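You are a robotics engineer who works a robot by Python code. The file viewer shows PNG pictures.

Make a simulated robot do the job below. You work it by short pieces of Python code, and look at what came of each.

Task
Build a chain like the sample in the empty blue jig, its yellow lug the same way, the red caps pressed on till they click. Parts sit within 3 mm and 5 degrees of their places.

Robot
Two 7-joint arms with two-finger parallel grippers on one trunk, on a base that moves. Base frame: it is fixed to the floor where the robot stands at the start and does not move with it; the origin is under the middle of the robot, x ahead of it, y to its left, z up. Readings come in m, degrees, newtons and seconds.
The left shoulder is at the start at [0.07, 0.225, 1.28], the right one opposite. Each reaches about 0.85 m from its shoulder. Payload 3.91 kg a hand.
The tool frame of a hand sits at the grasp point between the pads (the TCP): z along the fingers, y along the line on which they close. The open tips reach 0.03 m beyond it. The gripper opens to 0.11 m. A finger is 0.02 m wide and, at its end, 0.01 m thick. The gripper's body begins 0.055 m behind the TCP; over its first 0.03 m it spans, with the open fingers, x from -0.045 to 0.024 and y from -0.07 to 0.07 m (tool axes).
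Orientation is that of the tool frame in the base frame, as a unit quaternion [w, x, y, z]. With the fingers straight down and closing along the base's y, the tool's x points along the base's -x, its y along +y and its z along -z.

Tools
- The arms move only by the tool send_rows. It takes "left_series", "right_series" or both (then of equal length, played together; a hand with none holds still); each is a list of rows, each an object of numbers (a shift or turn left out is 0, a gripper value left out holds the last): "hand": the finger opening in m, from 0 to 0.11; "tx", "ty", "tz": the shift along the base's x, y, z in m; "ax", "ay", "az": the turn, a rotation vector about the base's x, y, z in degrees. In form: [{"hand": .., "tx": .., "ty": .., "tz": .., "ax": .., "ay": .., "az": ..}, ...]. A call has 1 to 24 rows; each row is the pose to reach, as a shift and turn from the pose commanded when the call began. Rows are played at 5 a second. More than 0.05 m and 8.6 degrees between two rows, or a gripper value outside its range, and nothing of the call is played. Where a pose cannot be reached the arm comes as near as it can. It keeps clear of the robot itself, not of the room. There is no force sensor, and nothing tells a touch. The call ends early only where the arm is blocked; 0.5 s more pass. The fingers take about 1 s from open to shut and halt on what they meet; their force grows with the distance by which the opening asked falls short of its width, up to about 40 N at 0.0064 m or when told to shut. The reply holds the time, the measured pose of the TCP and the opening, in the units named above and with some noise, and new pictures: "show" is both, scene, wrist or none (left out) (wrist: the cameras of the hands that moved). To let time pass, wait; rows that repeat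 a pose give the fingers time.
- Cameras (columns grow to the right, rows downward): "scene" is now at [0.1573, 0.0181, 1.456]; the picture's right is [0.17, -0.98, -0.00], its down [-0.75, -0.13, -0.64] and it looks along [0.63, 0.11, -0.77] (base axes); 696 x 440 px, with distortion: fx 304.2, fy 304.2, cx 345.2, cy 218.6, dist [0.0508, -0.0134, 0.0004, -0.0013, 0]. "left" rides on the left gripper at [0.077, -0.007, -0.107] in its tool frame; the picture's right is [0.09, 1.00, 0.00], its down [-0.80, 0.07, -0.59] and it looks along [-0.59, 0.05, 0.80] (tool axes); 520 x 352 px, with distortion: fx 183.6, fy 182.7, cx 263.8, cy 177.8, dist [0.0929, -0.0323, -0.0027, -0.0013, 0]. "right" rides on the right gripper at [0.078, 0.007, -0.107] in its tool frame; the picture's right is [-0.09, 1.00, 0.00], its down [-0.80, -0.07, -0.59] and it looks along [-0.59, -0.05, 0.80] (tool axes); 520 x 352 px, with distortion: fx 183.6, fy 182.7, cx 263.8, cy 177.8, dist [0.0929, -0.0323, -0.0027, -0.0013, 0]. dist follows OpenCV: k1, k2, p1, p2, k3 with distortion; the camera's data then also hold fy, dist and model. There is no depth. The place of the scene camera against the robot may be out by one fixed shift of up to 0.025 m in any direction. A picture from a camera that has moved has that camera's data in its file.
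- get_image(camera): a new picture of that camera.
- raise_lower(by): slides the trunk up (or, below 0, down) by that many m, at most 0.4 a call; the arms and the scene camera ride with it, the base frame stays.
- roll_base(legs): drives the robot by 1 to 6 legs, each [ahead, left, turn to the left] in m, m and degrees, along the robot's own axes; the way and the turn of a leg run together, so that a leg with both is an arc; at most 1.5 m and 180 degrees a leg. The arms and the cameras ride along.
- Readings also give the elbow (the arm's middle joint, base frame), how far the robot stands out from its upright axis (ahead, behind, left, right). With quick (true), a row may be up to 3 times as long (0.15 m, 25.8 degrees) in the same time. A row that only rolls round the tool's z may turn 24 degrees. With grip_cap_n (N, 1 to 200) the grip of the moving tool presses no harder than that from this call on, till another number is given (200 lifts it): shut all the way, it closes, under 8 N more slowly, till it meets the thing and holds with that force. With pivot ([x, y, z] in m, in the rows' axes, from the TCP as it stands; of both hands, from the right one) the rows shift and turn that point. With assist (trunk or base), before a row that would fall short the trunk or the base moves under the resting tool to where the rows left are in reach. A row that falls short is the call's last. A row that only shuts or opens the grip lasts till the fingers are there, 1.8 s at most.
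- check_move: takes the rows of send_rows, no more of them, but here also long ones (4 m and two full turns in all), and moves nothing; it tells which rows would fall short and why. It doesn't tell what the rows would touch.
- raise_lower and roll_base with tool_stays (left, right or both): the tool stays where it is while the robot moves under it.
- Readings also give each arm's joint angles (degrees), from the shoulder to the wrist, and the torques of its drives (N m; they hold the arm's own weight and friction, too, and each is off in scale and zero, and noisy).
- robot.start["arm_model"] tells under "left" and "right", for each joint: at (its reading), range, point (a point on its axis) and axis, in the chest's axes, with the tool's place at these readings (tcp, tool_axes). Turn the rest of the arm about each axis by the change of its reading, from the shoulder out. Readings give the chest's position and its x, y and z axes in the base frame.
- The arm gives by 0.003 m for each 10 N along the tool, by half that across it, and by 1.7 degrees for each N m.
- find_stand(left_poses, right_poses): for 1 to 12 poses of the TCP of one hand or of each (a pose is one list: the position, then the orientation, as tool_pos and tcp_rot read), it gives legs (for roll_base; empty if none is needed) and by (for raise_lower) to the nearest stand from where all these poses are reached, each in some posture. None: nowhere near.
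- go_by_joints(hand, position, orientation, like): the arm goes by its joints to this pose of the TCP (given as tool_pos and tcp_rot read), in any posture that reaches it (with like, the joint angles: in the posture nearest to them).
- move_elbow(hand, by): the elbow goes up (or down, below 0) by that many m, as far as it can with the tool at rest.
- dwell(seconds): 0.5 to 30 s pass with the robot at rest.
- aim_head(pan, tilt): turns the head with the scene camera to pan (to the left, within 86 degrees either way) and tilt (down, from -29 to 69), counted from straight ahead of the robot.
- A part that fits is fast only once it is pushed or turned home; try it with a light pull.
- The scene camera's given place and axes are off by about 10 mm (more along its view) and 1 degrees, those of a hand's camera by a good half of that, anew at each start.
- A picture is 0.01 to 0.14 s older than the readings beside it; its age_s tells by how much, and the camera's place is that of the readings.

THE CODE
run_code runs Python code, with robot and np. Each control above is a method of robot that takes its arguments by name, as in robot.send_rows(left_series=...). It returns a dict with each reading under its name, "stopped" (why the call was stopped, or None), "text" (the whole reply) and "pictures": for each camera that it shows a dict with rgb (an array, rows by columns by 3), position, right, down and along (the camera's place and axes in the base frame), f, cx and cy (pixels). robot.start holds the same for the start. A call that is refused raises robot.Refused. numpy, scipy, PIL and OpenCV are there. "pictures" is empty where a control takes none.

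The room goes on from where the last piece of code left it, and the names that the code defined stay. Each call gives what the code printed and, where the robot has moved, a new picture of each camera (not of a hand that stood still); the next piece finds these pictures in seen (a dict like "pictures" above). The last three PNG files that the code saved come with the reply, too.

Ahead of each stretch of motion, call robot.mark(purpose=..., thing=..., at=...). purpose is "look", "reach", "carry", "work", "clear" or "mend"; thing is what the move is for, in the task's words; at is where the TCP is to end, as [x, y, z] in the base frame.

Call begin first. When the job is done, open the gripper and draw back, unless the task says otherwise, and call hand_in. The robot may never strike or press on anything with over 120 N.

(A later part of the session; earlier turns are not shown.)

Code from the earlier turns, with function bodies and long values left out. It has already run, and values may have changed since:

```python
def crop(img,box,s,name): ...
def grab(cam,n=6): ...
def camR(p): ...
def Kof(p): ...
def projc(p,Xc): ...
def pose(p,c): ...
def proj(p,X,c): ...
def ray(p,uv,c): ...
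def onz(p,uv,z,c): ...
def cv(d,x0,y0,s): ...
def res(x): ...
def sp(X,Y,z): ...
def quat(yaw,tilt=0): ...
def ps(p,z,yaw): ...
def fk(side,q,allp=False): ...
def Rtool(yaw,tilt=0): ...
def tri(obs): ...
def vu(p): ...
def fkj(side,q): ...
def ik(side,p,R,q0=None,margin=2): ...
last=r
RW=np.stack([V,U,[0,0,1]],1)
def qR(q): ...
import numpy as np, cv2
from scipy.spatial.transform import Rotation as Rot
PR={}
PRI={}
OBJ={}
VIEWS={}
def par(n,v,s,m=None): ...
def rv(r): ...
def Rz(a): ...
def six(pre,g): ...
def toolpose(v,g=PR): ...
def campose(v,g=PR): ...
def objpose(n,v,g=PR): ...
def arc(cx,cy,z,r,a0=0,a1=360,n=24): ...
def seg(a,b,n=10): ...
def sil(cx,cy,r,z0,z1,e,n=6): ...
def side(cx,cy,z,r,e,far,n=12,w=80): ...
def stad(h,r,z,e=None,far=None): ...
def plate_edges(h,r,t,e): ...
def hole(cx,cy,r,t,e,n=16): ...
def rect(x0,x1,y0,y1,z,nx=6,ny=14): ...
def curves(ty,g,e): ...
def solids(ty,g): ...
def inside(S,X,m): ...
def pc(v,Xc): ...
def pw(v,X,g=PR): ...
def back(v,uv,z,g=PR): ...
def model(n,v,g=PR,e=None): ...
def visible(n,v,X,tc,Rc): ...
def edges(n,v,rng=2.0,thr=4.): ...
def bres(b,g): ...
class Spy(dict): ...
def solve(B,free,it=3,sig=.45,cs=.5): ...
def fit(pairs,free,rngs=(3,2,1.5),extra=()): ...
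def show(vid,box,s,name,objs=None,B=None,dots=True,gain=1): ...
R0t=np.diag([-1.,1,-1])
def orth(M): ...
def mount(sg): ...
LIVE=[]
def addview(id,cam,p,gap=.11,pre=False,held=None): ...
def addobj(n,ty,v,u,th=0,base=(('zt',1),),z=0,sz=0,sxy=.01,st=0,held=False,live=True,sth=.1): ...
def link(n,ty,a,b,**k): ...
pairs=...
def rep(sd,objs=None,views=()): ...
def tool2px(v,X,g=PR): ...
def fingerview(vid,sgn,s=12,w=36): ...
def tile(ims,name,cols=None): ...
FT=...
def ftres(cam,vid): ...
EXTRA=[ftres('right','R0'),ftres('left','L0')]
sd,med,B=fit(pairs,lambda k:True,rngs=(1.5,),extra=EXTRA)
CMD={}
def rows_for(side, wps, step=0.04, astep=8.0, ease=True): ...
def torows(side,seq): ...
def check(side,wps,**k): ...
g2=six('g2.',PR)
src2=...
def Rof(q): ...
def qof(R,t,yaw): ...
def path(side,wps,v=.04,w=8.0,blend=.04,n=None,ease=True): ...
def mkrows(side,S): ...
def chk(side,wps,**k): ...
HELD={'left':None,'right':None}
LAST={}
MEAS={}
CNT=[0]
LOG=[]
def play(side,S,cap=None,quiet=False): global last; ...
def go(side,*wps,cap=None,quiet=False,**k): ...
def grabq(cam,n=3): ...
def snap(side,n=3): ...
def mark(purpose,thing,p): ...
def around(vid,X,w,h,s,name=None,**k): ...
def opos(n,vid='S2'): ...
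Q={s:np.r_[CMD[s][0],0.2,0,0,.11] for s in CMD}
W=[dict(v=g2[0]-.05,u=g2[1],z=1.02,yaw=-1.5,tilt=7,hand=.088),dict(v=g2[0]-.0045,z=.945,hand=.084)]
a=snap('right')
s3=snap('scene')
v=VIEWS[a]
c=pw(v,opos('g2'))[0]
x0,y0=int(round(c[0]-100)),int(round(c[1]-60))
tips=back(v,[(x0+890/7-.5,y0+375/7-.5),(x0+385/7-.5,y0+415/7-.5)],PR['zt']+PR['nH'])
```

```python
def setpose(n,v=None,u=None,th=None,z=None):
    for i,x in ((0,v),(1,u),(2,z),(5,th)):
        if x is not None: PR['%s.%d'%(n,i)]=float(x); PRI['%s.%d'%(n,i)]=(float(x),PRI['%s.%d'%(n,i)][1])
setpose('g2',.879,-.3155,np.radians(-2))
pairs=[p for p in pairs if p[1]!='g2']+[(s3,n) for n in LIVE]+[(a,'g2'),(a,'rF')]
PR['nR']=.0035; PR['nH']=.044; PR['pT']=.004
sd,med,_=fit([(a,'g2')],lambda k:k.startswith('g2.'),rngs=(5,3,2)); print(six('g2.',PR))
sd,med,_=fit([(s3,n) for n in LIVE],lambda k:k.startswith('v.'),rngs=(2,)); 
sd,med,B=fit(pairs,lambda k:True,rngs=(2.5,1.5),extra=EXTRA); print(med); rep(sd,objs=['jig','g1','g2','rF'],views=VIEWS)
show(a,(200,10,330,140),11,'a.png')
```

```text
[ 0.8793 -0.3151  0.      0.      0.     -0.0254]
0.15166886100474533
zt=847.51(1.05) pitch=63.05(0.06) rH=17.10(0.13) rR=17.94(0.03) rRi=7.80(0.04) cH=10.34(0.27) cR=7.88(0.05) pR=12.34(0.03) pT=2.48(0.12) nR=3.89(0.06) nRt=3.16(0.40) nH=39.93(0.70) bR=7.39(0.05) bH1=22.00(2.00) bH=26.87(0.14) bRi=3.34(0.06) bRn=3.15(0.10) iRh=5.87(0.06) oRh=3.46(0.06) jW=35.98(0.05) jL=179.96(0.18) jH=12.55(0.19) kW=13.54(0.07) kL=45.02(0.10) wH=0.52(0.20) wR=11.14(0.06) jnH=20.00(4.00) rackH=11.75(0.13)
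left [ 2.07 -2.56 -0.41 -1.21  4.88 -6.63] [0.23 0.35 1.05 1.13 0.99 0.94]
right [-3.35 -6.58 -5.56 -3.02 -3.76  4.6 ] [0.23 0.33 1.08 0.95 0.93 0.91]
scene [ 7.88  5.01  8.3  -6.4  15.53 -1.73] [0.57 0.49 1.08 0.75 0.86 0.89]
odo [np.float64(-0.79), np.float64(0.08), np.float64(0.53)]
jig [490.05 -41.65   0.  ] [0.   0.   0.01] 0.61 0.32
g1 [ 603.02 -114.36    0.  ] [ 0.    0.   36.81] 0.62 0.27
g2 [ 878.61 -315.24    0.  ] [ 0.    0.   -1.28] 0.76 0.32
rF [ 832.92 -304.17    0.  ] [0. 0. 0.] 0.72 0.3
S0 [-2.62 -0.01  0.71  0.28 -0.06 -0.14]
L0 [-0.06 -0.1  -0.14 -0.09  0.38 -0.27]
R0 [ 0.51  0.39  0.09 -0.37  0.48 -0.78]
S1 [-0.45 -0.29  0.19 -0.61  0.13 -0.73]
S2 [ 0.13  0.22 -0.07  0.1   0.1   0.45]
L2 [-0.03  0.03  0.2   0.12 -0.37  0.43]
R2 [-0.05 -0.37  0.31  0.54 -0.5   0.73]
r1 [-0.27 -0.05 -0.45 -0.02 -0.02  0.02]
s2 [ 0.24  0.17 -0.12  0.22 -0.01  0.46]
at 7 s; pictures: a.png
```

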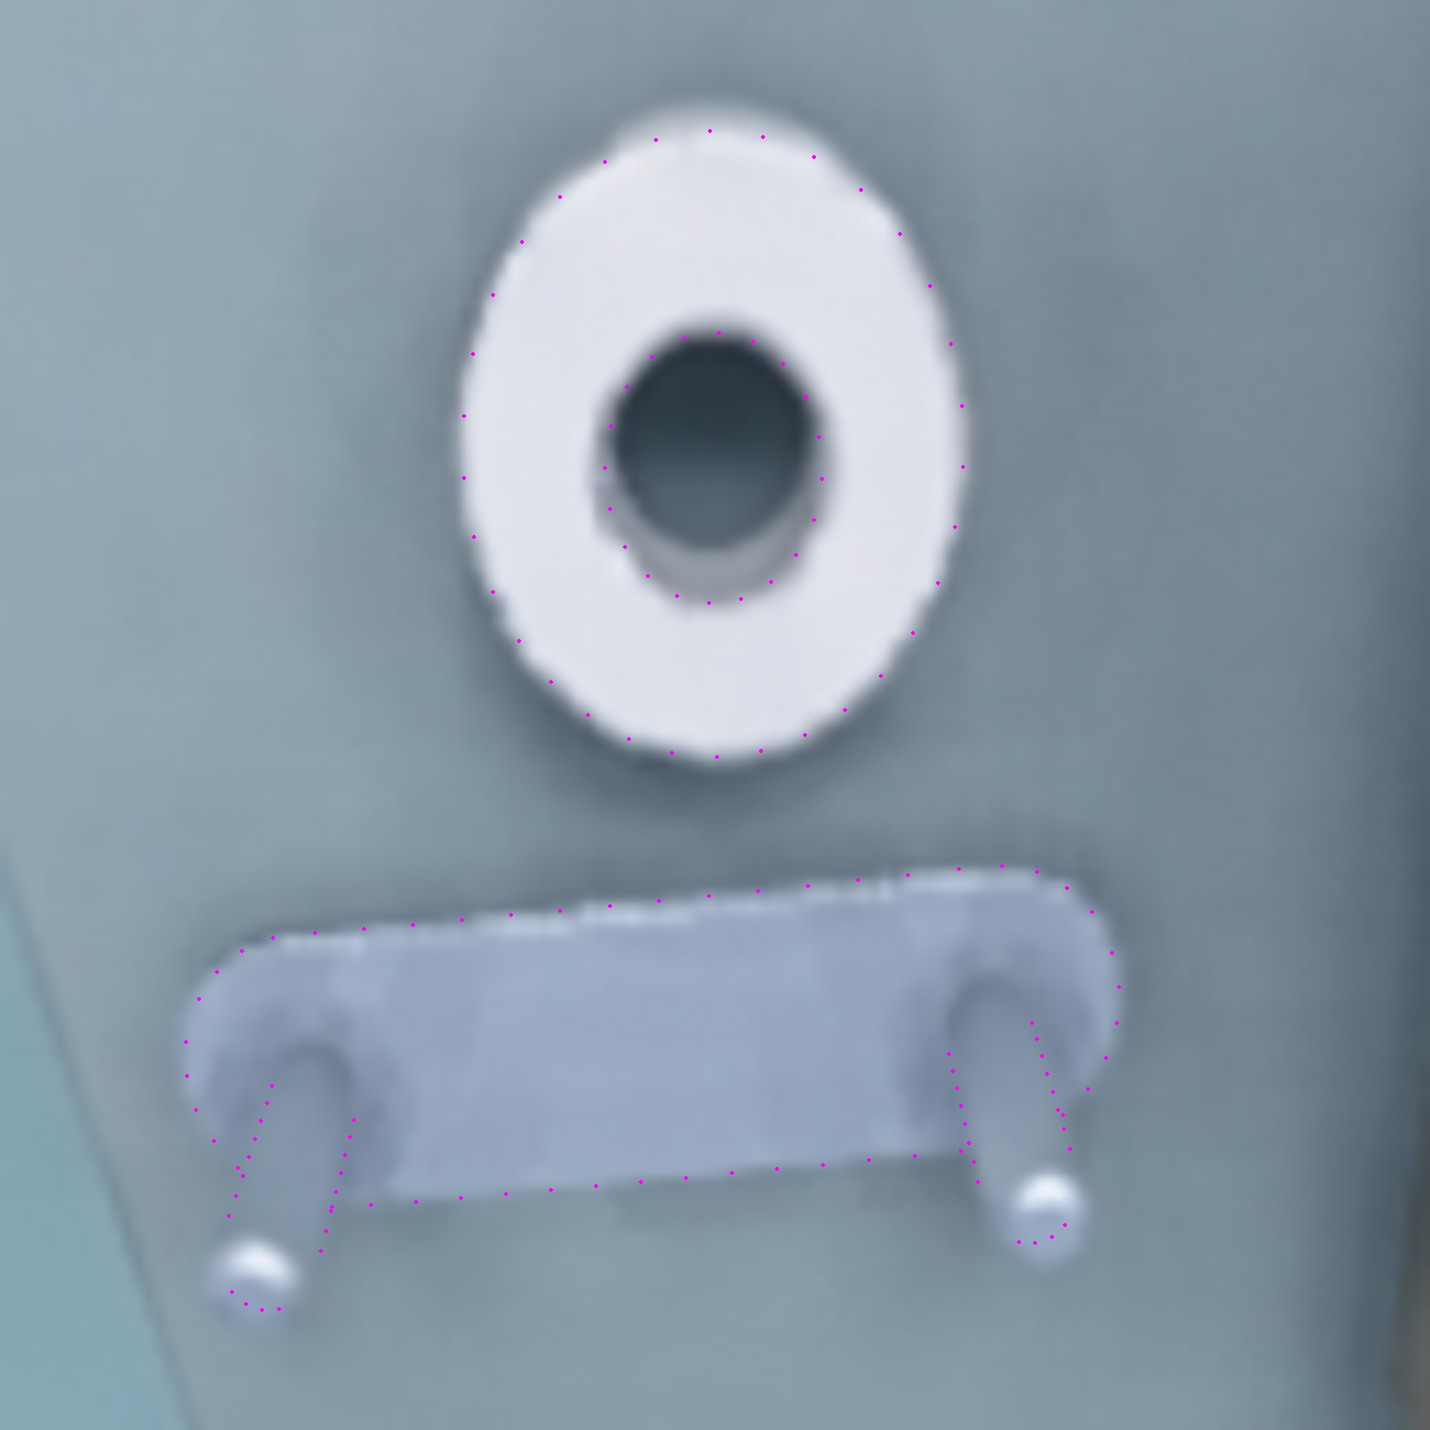

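```python
def err(side,vid): return VIEWS[vid]['q']-VIEWS[vid]['cmd'][:6]
def D(q,**k):
    d=dict(zip('v u z yaw tilt roll'.split(),q)); d.update(k); return d
g2=six('g2.',PR); e=err('right',a)
T=np.r_[g2[0],g2[1],PR['zt']+.043,np.degrees(g2[5]),0,0]-e
W=[D(T,z=T[2]+.042),D(T)]
print(chk('right',W,v=.02,blend=.015))
mark('reach','the far grey pin link',T+e)
go('right',*W,v=.02,w=4,blend=.015); a2=snap('right')
sd,med,_=fit([(a2,'g2')],lambda k:k.startswith('v.'+a2),rngs=(2,1.5)); print(six('v.%s.'%a2,PR))
R_,t_=toolpose(VIEWS[a2]); print('link in tool',R_.T@(opos('g2')-t_))
around(a2,opos('g2')+[0,0,.015],100,60,7,'a.png')
```

```text
every row is in reach
["right joints allow a turn about the tool's z of: [60.0, -300.0]"]
t 9.2 rows 5 read-cmd [-2.69  1.01  1.55  0.07 -0.13 -0.17] gap 0.084 q [85.9, 12.4, -131.3, 29.0, -62.2, 33.3, 118.6] tq [23.89, 1.97, 2.72, -3.99, 0.02, -0.16, 0.01] chest z 1.2792
r3 pose [ 881.18 -314.43  889.91   -1.49    0.06   -0.17] cam-cmd [-0.41 -0.04  1.06  0.16 -0.05 -0.22]
[-0.0011 -0.0002 -0.0005 -0.0001  0.0004  0.0001]
link in tool [ 0.0015 -0.0005  0.0419]
at 9 s; pictures: scene, right, a.png
```

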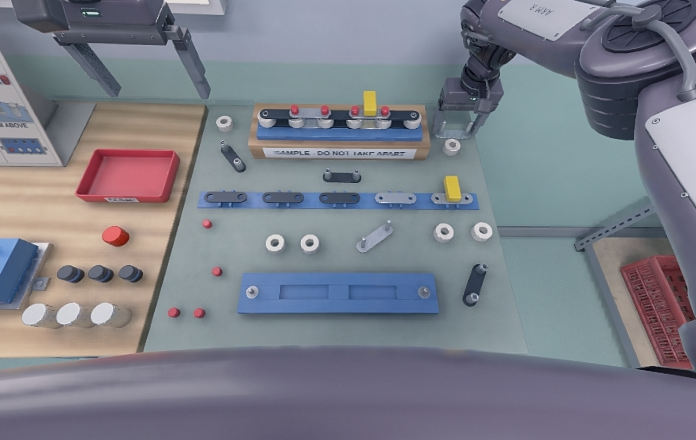

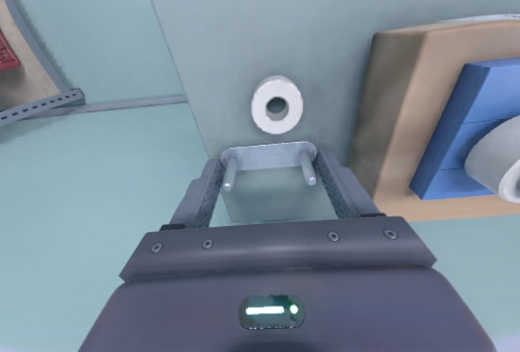

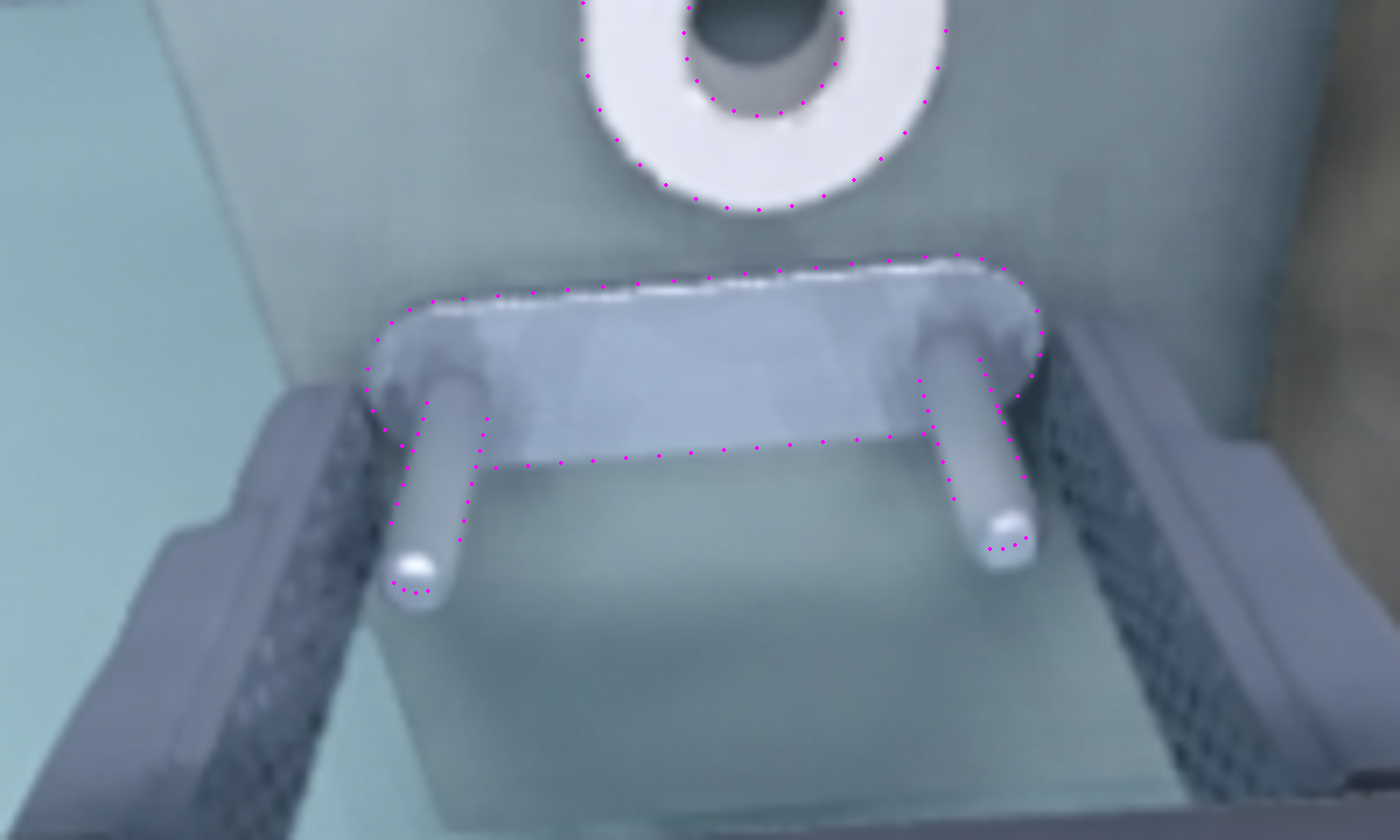

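```python
def grabq(cam,n=3):
    ps=[robot.get_image(camera=cam)['pictures'][cam]]; k=0
    while k<12:
        ps.append(robot.get_image(camera=cam)['pictures'][cam]); k+=1
        if len(ps)>=n and np.ptp([p['position'] for p in ps[-n:]],axis=0).max()<.00016 and np.ptp([p['along'] for p in ps[-n:]],axis=0).max()<.0005: break
    if k>n-1: print('settled after',k,((ps[0]['position']-ps[-1]['position'])*1e3).round(1))
    ps=ps[-n:]; o=dict(ps[-1])
    o['rgb']=np.clip(np.mean([p['rgb'].astype(float) for p in ps],0)+.5,0,255).astype(np.uint8); return o
def grip(side,w,cap=None):
    q=Q[side].copy(); q[6]=w; return play(side,q[None],cap)
def hold(side,n,vid):
    # make a held twin of object n, from its pose relative to the tool in view vid
    v=VIEWS[vid]; Rt,tt=toolpose(v); Rt=Rt@R0t; R,t=objpose(n,v); Rl=Rt.T@R; tl=Rt.T@(t-tt); th=np.arctan2(Rl[1,0],Rl[0,0]); r=Rot.from_matrix(Rl@Rz(-th)).as_rotvec()
    h='h'+n; addobj(h,OBJ[n]['type'],tl[0],tl[1],th,z=tl[2],sz=.0004,sxy=.003,st=.006,held=True,sth=.05)
    if OBJ[n]['type'] in('roller','cap'): PR[h+'.5']=0; r=Rot.from_matrix(Rl@Rz(-th)).as_rotvec()
    for i in (0,1): PR['%s.%d'%(h,3+i)]=r[i]; PRI['%s.%d'%(h,3+i)]=(r[i],.006)
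    if n in LIVE: LIVE.remove(n)
    HELD[side]=h; return h
def pr(n,sd={}): d=six(n+'.',PR); print(n,(d[:3]*1e3).round(2),np.degrees(d[3:]).round(2),'sd',np.round([sd.get('%s.%d'%(n,i),0)*1e3 for i in range(3)],2))
grip('right',0.0,cap=25)
h=hold('right','g2',a2); pr(h)
a3=snap('right')
PR['nH']=.0445; PR['nRt']=.0022; PRI['nH']=(.0445,.002); PRI['nRt']=(.0022,.0005)
sd,med,_=fit([(a3,h)],lambda k:k.startswith(h+'.'),rngs=(3,1.5)); pr(h,sd)
around(a3,opos(h,a3)+[0,0,.015],100,60,7,'a.png')
```

```text
["right joints allow a turn about the tool's z of: [60.0, -300.0]"]
t 10.6 rows 1 read-cmd [-2.   -0.8   3.55  0.3  -0.36 -0.14] gap 0.0707 q [85.9, 11.9, -131.8, 28.4, -62.4, 34.0, 118.3] tq [23.6, 1.77, 2.98, -3.95, -0.05, -0.03, 0.01] chest z 1.2792
hg2 [ -1.53  -0.49 -41.89] [0.18 0.04 0.21] sd [0. 0. 0.]
r4 pose [ 880.45 -315.44  892.13   -1.42   -0.15   -0.26] cam-cmd [-1.14 -1.05  3.28  0.23 -0.27 -0.32]
hg2 [ -0.69   0.06 -42.49] [ 0.22 -0.18  0.07] sd [0.16 0.13 0.26]
at 11 s; pictures: scene, right, a.png
```

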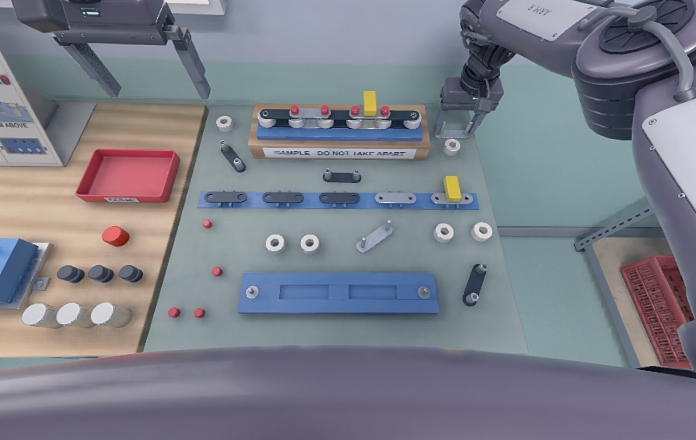

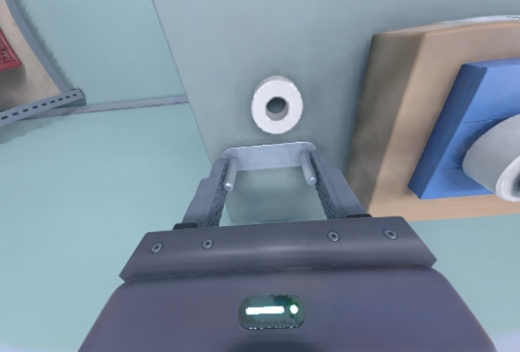

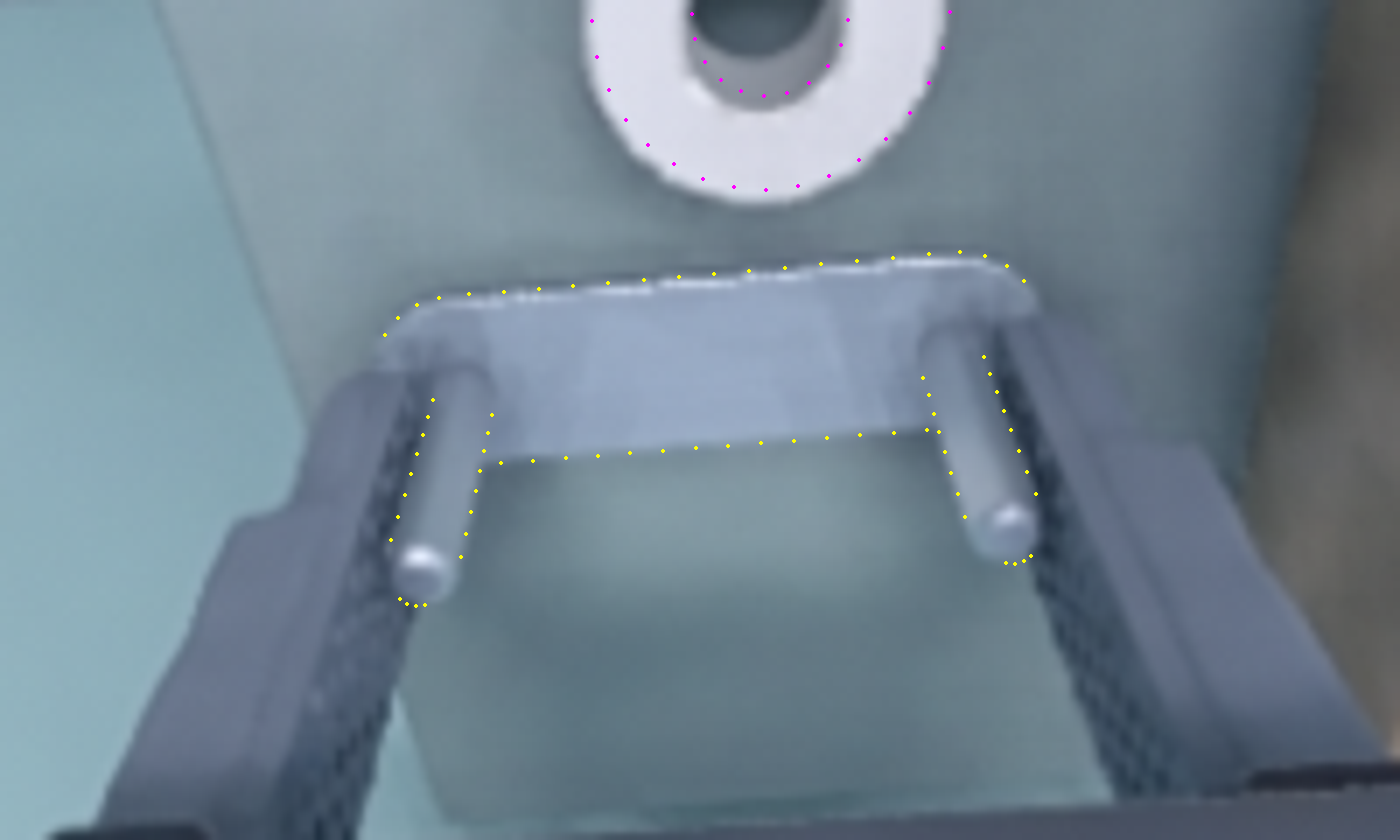

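```python
def jigpt(k,z=0,x=0):
    R,t=objpose('jig',VIEWS['S2']); return t+R@np.array([x,k*PR['pitch'],z])
def jyaw(): return np.degrees(PR['jig.5'])
pk=jigpt(-1); print(pk)
W=[dict(v=.872,z=.972,tilt=0,roll=0),dict(v=pk[0]+.02,u=pk[1]-.012,z=.972,yaw=172),dict(v=pk[0],u=pk[1],z=pk[2]+.0425+.016,yaw=180)]
print(chk('right',W,w=13,v=.035,blend=.035))
S=path('right',W,w=13,v=.03,blend=.035); print(S.round(3))
mark('carry','the grey pin link, to the right pocket of the jig',(pk[0],pk[1],pk[2]+.039))
try:
    play('right',S)
    a4=snap('right')
    around(a4,jigpt(-1),170,80,4,'a.png')
except robot.Refused as ex: print('refused',ex)
```

```text
[ 0.4901 -0.1047  0.8601]
right hand would fall short: row 18 (row 18: joint 5, 7 at its end (1 is at the shoulder); short by 0.008 m and 201.0 degrees; another posture of the arm reaches the last pose; with assist the robot looks for a place from which the rows are in reach)
[[  0.88   -0.314   0.907  -1.65    0.093   0.042   0.   ]
 [  0.876  -0.314   0.936  -1.65    0.051   0.023   0.   ]
 [  0.866  -0.31    0.963   1.941   0.013   0.006   0.   ]
 [  0.841  -0.298   0.972  13.17    0.      0.      0.   ]
 [  0.815  -0.283   0.972  25.705   0.      0.      0.   ]
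 [  0.789  -0.269   0.972  38.239   0.      0.      0.   ]
 [  0.763  -0.255   0.972  50.774   0.      0.      0.   ]
 [  0.737  -0.24    0.972  63.308   0.      0.      0.   ]
 [  0.71   -0.226   0.972  75.843   0.      0.      0.   ]
 [  0.684  -0.212   0.972  88.378   0.      0.      0.   ]
 [  0.658  -0.198   0.972 100.912   0.      0.      0.   ]
 [  0.632  -0.183   0.972 113.447   0.      0.      0.   ]
 [  0.606  -0.169   0.972 125.982   0.      0.      0.   ]
 [  0.58   -0.155   0.972 138.516   0.      0.      0.   ]
 [  0.554  -0.141   0.972 151.051   0.      0.      0.   ]
 [  0.528  -0.126   0.971 163.492   0.      0.      0.   ]
 [  0.506  -0.114   0.956 173.623   0.      0.      0.   ]
 [  0.494  -0.107   0.929 178.366   0.      0.      0.   ]
 [  0.49   -0.105   0.919 180.      0.      0.      0.   ]]
refused row 4 steps farther than a row can; nothing moved
at 11 s; pictures: scene
```

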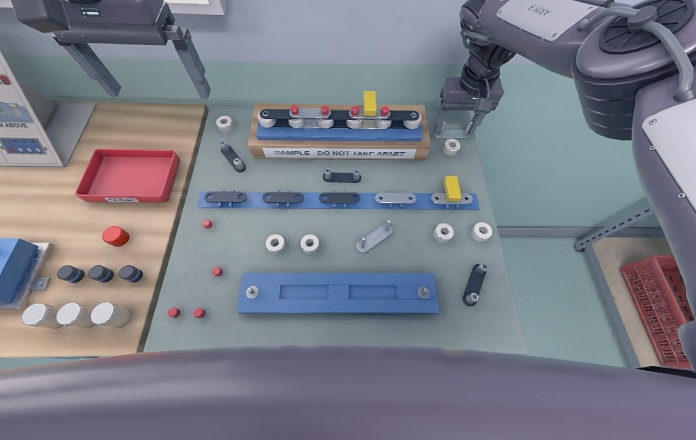

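```python
def mkrows(side,S):
    q0=Q[side]; R0_=Rof(q0); rows=[]; prev=np.zeros(3)
    for q in S:
        d=RW@(q[:3]-q0[:3]); a=RW@Rot.from_matrix(Rof(q)@R0_.T).as_rotvec(degrees=True); n=np.linalg.norm(a)
        if n>90:
            b=a/n*(n-360)
            if np.linalg.norm(b-prev)<np.linalg.norm(a-prev): a=b
        prev=a
        rows.append(dict(tx=float(d[0]),ty=float(d[1]),tz=float(d[2]),ax=float(a[0]),ay=float(a[1]),az=float(a[2]),hand=float(np.clip(q[6],0,.11))))
    return rows
W=[dict(v=.874,z=.968,yaw=6,tilt=0,roll=0),dict(v=pk[0]+.01,u=pk[1]-.006,z=.968,yaw=160),dict(v=pk[0],u=pk[1],z=pk[2]+.0425+.018,yaw=180)]
S=path('right',W,w=8.5,v=.04,blend=.035); print(len(S),np.abs(np.diff(S[:,3])).max(),S[[0,1,2,3,4,-4,-3,-2,-1]].round(3))
c=robot.check_move(right_series=mkrows('right',S[-24:]))['text']; print(c)
if len(S)<=24 and c.startswith('every'):
    play('right',S)
    a4=snap('right')
    around(a4,jigpt(-1),170,80,4,'a.png')
```

```text
24 8.169871709503525 [[  0.879  -0.314   0.912   0.569   0.084   0.038   0.   ]
 [  0.873  -0.313   0.95    5.165   0.028   0.012   0.   ]
 [  0.856  -0.304   0.966  13.335   0.003   0.001   0.   ]
 [  0.836  -0.294   0.968  21.504   0.      0.      0.   ]
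 [  0.817  -0.283   0.968  29.674   0.      0.      0.   ]
 [  0.505  -0.113   0.961 160.392   0.      0.      0.   ]
 [  0.496  -0.108   0.947 168.562   0.      0.      0.   ]
 [  0.492  -0.106   0.928 176.732   0.      0.      0.   ]
 [  0.49   -0.105   0.921 180.      0.      0.      0.   ]]
every row is in reach
["right joints allow a turn about the tool's z of: [160.0, -200.0]"]
t 16.5 rows 24 read-cmd [-2.71 -0.97  0.44 -0.08  0.2  -0.25] gap 0.0701 q [107.6, 13.7, -127.5, 132.8, -53.6, -8.1, 20.9] tq [12.76, 2.67, 5.06, 1.6, 0.1, -0.17, -0.01] chest z 1.2803
r5 pose [ 488.1  -106.9   921.97  180.08    0.33   -0.25] cam-cmd [-1.95 -2.2   1.41  0.08  0.33 -0.25]
at 16 s; pictures: scene, right, a.png
```

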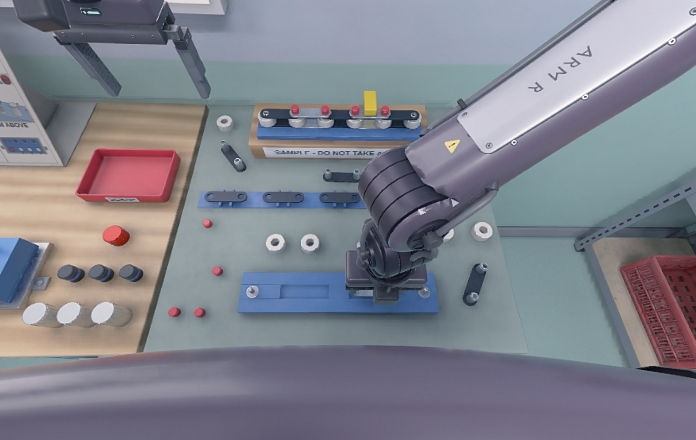

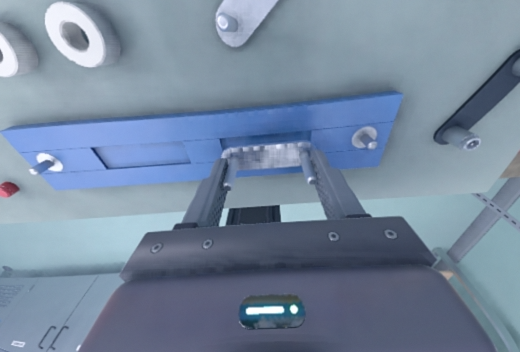

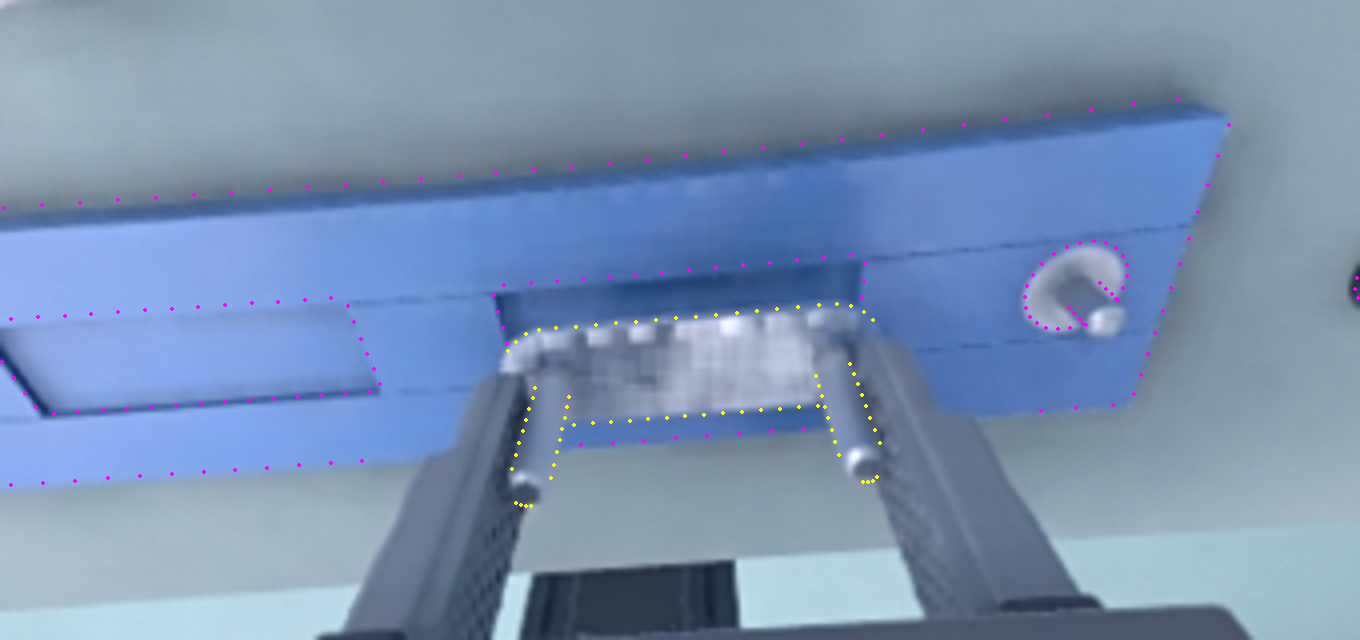

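```python
for v in VIEWS:
    if v!='S0':
        for i in range(3): PRI['v.%s.%d'%(v,i)]=(0,.0006)
    for i in range(3,6): PRI['v.%s.%d'%(v,i)]=(0,.0015)
PR['nR']=.004; PRI['nR']=(.004,.0003)
pairs+=[(a2,'g2'),(a2,'rF'),(a3,'rF'),(a3,h),(a4,h)]+[(a4,n) for n in LIVE]
sd,med,_=fit([(a3,'rF')]+[(a4,n) for n in LIVE],lambda k:k.startswith('v.'),rngs=(3,2))
sd,med,B=fit(pairs,lambda k:True,rngs=(2,1.5),extra=EXTRA); print(med); rep(sd,objs=['jig','g1','g2','rF',h],views=VIEWS)
around(a4,jigpt(-1),170,80,4,'a.png'); tile([around(a4,opos(h,a4),60,40,10),around(a4,jigpt(-2.5),40,40,10)],'b.png')
```

```text
0.1573731879336889
zt=848.29(0.50) pitch=63.11(0.07) rH=17.13(0.12) rR=17.95(0.03) rRi=7.84(0.03) cH=10.35(0.24) cR=7.87(0.05) pR=12.35(0.03) pT=2.30(0.11) nR=3.96(0.03) nRt=2.99(0.17) nH=42.23(0.34) bR=7.40(0.05) bH1=22.00(2.00) bH=26.94(0.12) bRi=3.43(0.06) bRn=3.18(0.10) iRh=5.50(0.06) oRh=3.45(0.06) jW=36.00(0.05) jL=180.14(0.20) jH=12.43(0.12) kW=13.46(0.06) kL=44.99(0.09) wH=0.55(0.13) wR=11.05(0.05) jnH=20.00(4.00) rackH=11.75(0.12)
left [ 2.1  -2.56 -1.21 -1.33  4.91 -6.73] [0.27 0.34 0.56 1.4  1.28 1.21]
right [-3.45 -6.75 -6.46 -3.36 -3.35  5.09] [0.22 0.29 0.4  1.03 1.03 1.06]
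scene [ 7.96  4.59  7.23 -6.97 15.45 -1.93] [0.68 0.59 0.73 0.95 1.06 1.14]
odo [np.float64(-0.67), np.float64(-0.18), np.float64(0.7)]
jig [489.83 -41.74   0.  ] [0.   0.   0.02] 0.37 0.36
g1 [ 602.5  -114.39    0.  ] [ 0.    0.   36.86] 0.31 0.29
g2 [ 878.42 -315.23    0.  ] [ 0.    0.   -1.49] 0.4 0.34
rF [ 832.69 -304.2     0.  ] [0. 0. 0.] 0.37 0.32
hg2 [ -1.38  -0.01 -41.81] [0.11 0.36 0.1 ] 0.28 0.17
S0 [-2.51  0.19  0.81  0.32 -0.13 -0.25]
L0 [ 0.02  0.06  0.04 -0.14  0.63 -0.37]
R0 [ 0.77  0.38  0.36 -0.96  1.29 -0.49]
S1 [-0.76 -0.45  0.27 -0.36 -0.06 -0.63]
S2 [ 0.25  0.35 -0.15 -0.13  0.18  0.44]
L2 [-0.06  0.01  0.39  0.26 -0.66  0.79]
R2 [ 0.21 -0.5   0.54  0.01 -0.32  1.24]
r1 [ 0.18 -0.2  -0.45  0.14 -0.52 -0.2 ]
s2 [ 0.41  0.25 -0.15  0.05  0.14  0.45]
r3 [-0.93 -0.32 -0.45  0.08 -0.02  0.35]
r4 [-0.58  0.71 -0.73  0.1  -0.08 -0.17]
r5 [ 0.61 -0.28  0.34 -1.09 -0.15 -0.85]
at 16 s; pictures: a.png
```

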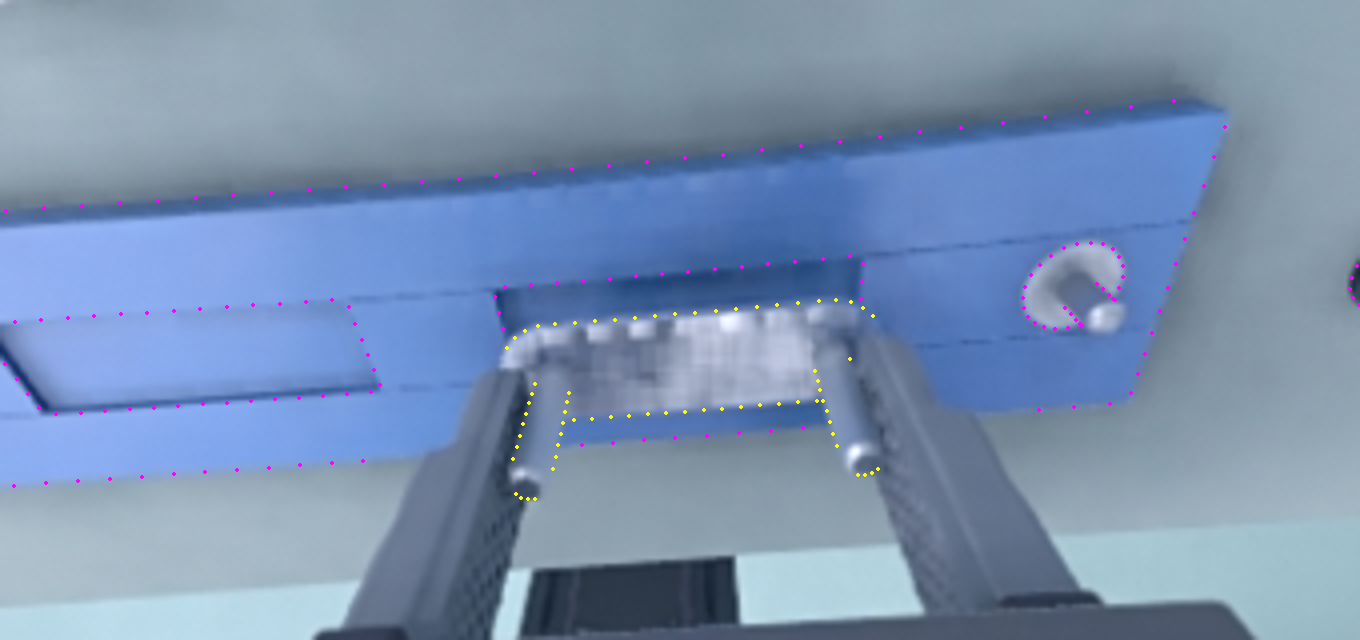

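```python
def aim(side,vid,tp,tyaw=None,level=True,verbose=True):
    v=VIEWS[vid]; h=HELD[side]; R,t=objpose(h,v); Rt,tt=toolpose(v)
    th=np.arctan2(R[1,0],R[0,0]); tilt=Rot.from_matrix(R@Rz(-th)).as_rotvec(degrees=True)
    dth=0 if tyaw is None else (np.radians(tyaw)-th+np.pi/2)%np.pi-np.pi/2
    dR=Rz(th+dth)@R.T if level else Rz(dth)
    q1=qof(dR@Rt,np.array(tp)+dR@(tt-t),Q[side][3]); q0=qof(Rt,tt,Q[side][3])
    if verbose: print('part - target: mm',((t-tp)*1e3).round(2),'yaw',round(-np.degrees(dth),2),'tilt',tilt[:2].round(2),'| tool-cmd',((q0-v['cmd'][:6])*[1e3,1e3,1e3,1,1,1]).round(2))
    return v['cmd'][:6]+(q1-q0)
def loc(vid,held=True,objs=None,rngs=(2.5,1.5),more=()):
    v=VIEWS[vid]; side=v['cam']; h=HELD.get(side) if held else None
    pp=[(vid,n) for n in (objs or LIVE)]+([(vid,h)] if h else [])+list(more)
    sd,med,B=fit(pp,lambda k:k.startswith('v.'+vid+'.') or (h is not None and k.startswith(h+'.')),rngs=rngs)
    print(vid,'corr',(six('v.%s.'%vid,PR)*1e3).round(2),'med',round(med,2),[(b['n'],len(b['i'])) for b in B if b['v'] is v])
    if h: pr(h,sd)
    return sd
T=aim('right',a4,jigpt(-1,.003),jyaw())
go('right',D(T),v=.008); a5=snap('right'); loc(a5,more=[(a4,h),(a3,h)])
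T=aim('right',a5,jigpt(-1,-.003),jyaw())
tile([around(a5,jigpt(-1),70,35,10),around(a5,jigpt(-1),70,35,10,dots=False)],'a.png',1)
```

```text
part - target: mm [ 0.01 -2.19 16.78] yaw 0.1 tilt [ 0.07 -0.04] | tool-cmd [-1.34 -2.47  1.75  0.03  0.32 -0.18]
["right joints allow a turn about the tool's z of: [160.0, -200.0]"]
t 17.5 rows 4 read-cmd [-2.91 -0.17  1.81  0.02  0.17 -0.21] gap 0.0701 q [104.8, 12.1, -128.9, 130.4, -52.8, -10.3, 20.1] tq [13.3, 2.27, 5.01, 1.62, 0.03, -0.13, -0.01] chest z 1.2803
r6 pose [ 486.97 -103.49  905.87  180.05    0.32   -0.3 ] cam-cmd [-3.11 -1.03  2.08  0.16  0.28 -0.37]
r6 corr [ 1.6   0.06 -0.91 -2.2  -0.6  -1.14] med 0.22 [('jig', 200), ('rB', 42), ('c2', 6), ('g1', 38), ('b1', 51), ('hg2', 70)]
hg2 [ -1.45  -0.05 -41.89] [0.04 0.56 0.04] sd [0.11 0.08 0.18]
part - target: mm [-0.05  1.6   5.34] yaw 0.01 tilt [ 0.14 -0.28] | tool-cmd [-1.51 -0.97  1.17  0.09  0.24 -0.25]
at 18 s; pictures: scene, right, a.png
```

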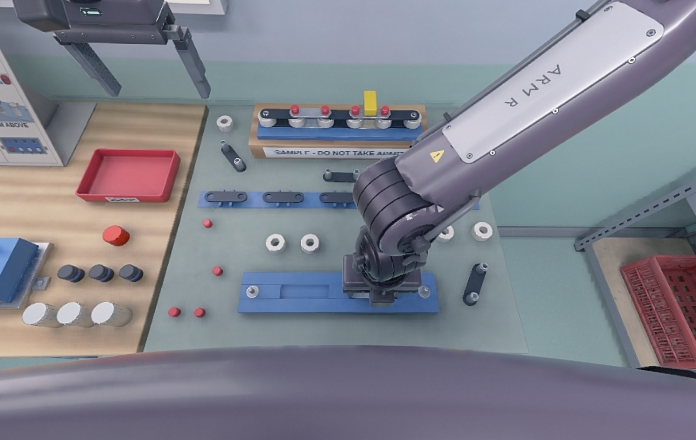

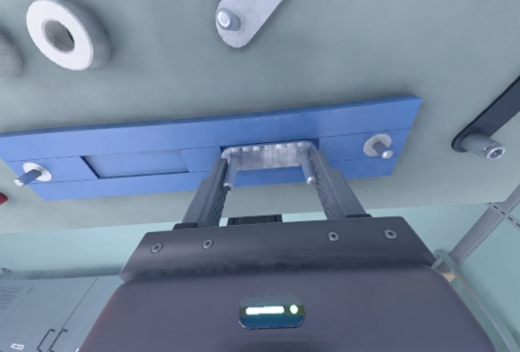

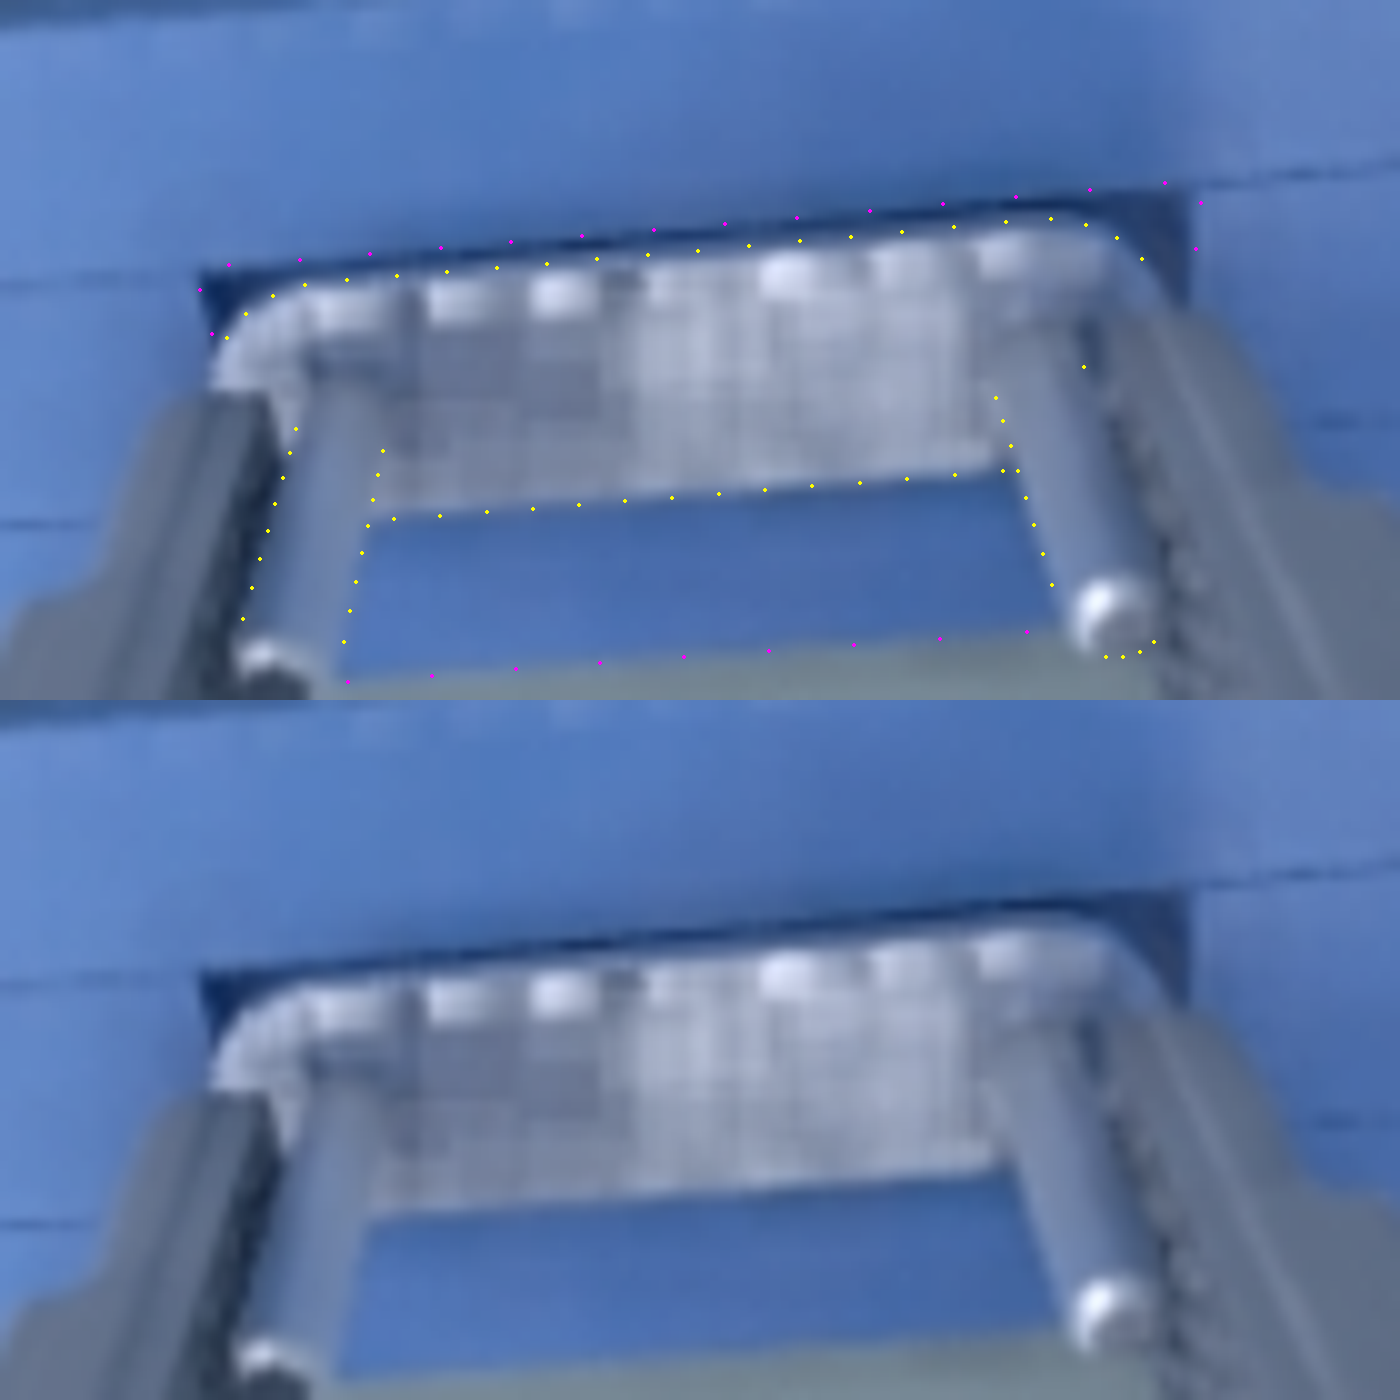

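```python
q=Q['right'].copy()
S=np.array([np.r_[T[:2],q[2]-.001,T[3:],0],np.r_[T[:2],q[2]-.003,T[3:],0],np.r_[T,0]])
play('right',S); a6=snap('right'); loc(a6,more=[(a4,h),(a5,h)])
T=aim('right',a6,jigpt(-1,-.003),jyaw())
tile([around(a6,jigpt(-1),70,35,10),around(a6,jigpt(-1),70,35,10,dots=False)],'a.png',1)
```

```text
["right joints allow a turn about the tool's z of: [160.0, -200.0]"]
t 18.4 rows 3 read-cmd [-2.5  -0.17  5.05  0.14 -0.28 -0.79] gap 0.0702 q [104.5, 12.5, -129.2, 130.3, -52.4, -10.8, 19.4] tq [11.06, 2.2, 3.02, 1.1, -0.27, -0.09, 0.03] chest z 1.2797
r7 pose [ 486.9  -104.42  904.28  180.13    0.23   -0.56] cam-cmd [-3.43 -0.46  5.83  0.25 -0.09 -0.76]
r7 corr [ 1.61  0.01 -0.44 -1.48 -0.76 -1.15] med 0.23 [('jig', 203), ('rB', 42), ('c2', 6), ('g1', 38), ('b1', 49), ('hg2', 67)]
hg2 [ -1.48  -0.21 -41.98] [-0.05  0.48  0.29] sd [0.13 0.09 0.21]
part - target: mm [0.   1.   4.15] yaw 0.34 tilt [ 0.52 -0.29] | tool-cmd [-1.81 -0.45  5.39  0.18 -0.13 -0.68]
at 18 s; pictures: scene, a.png
```

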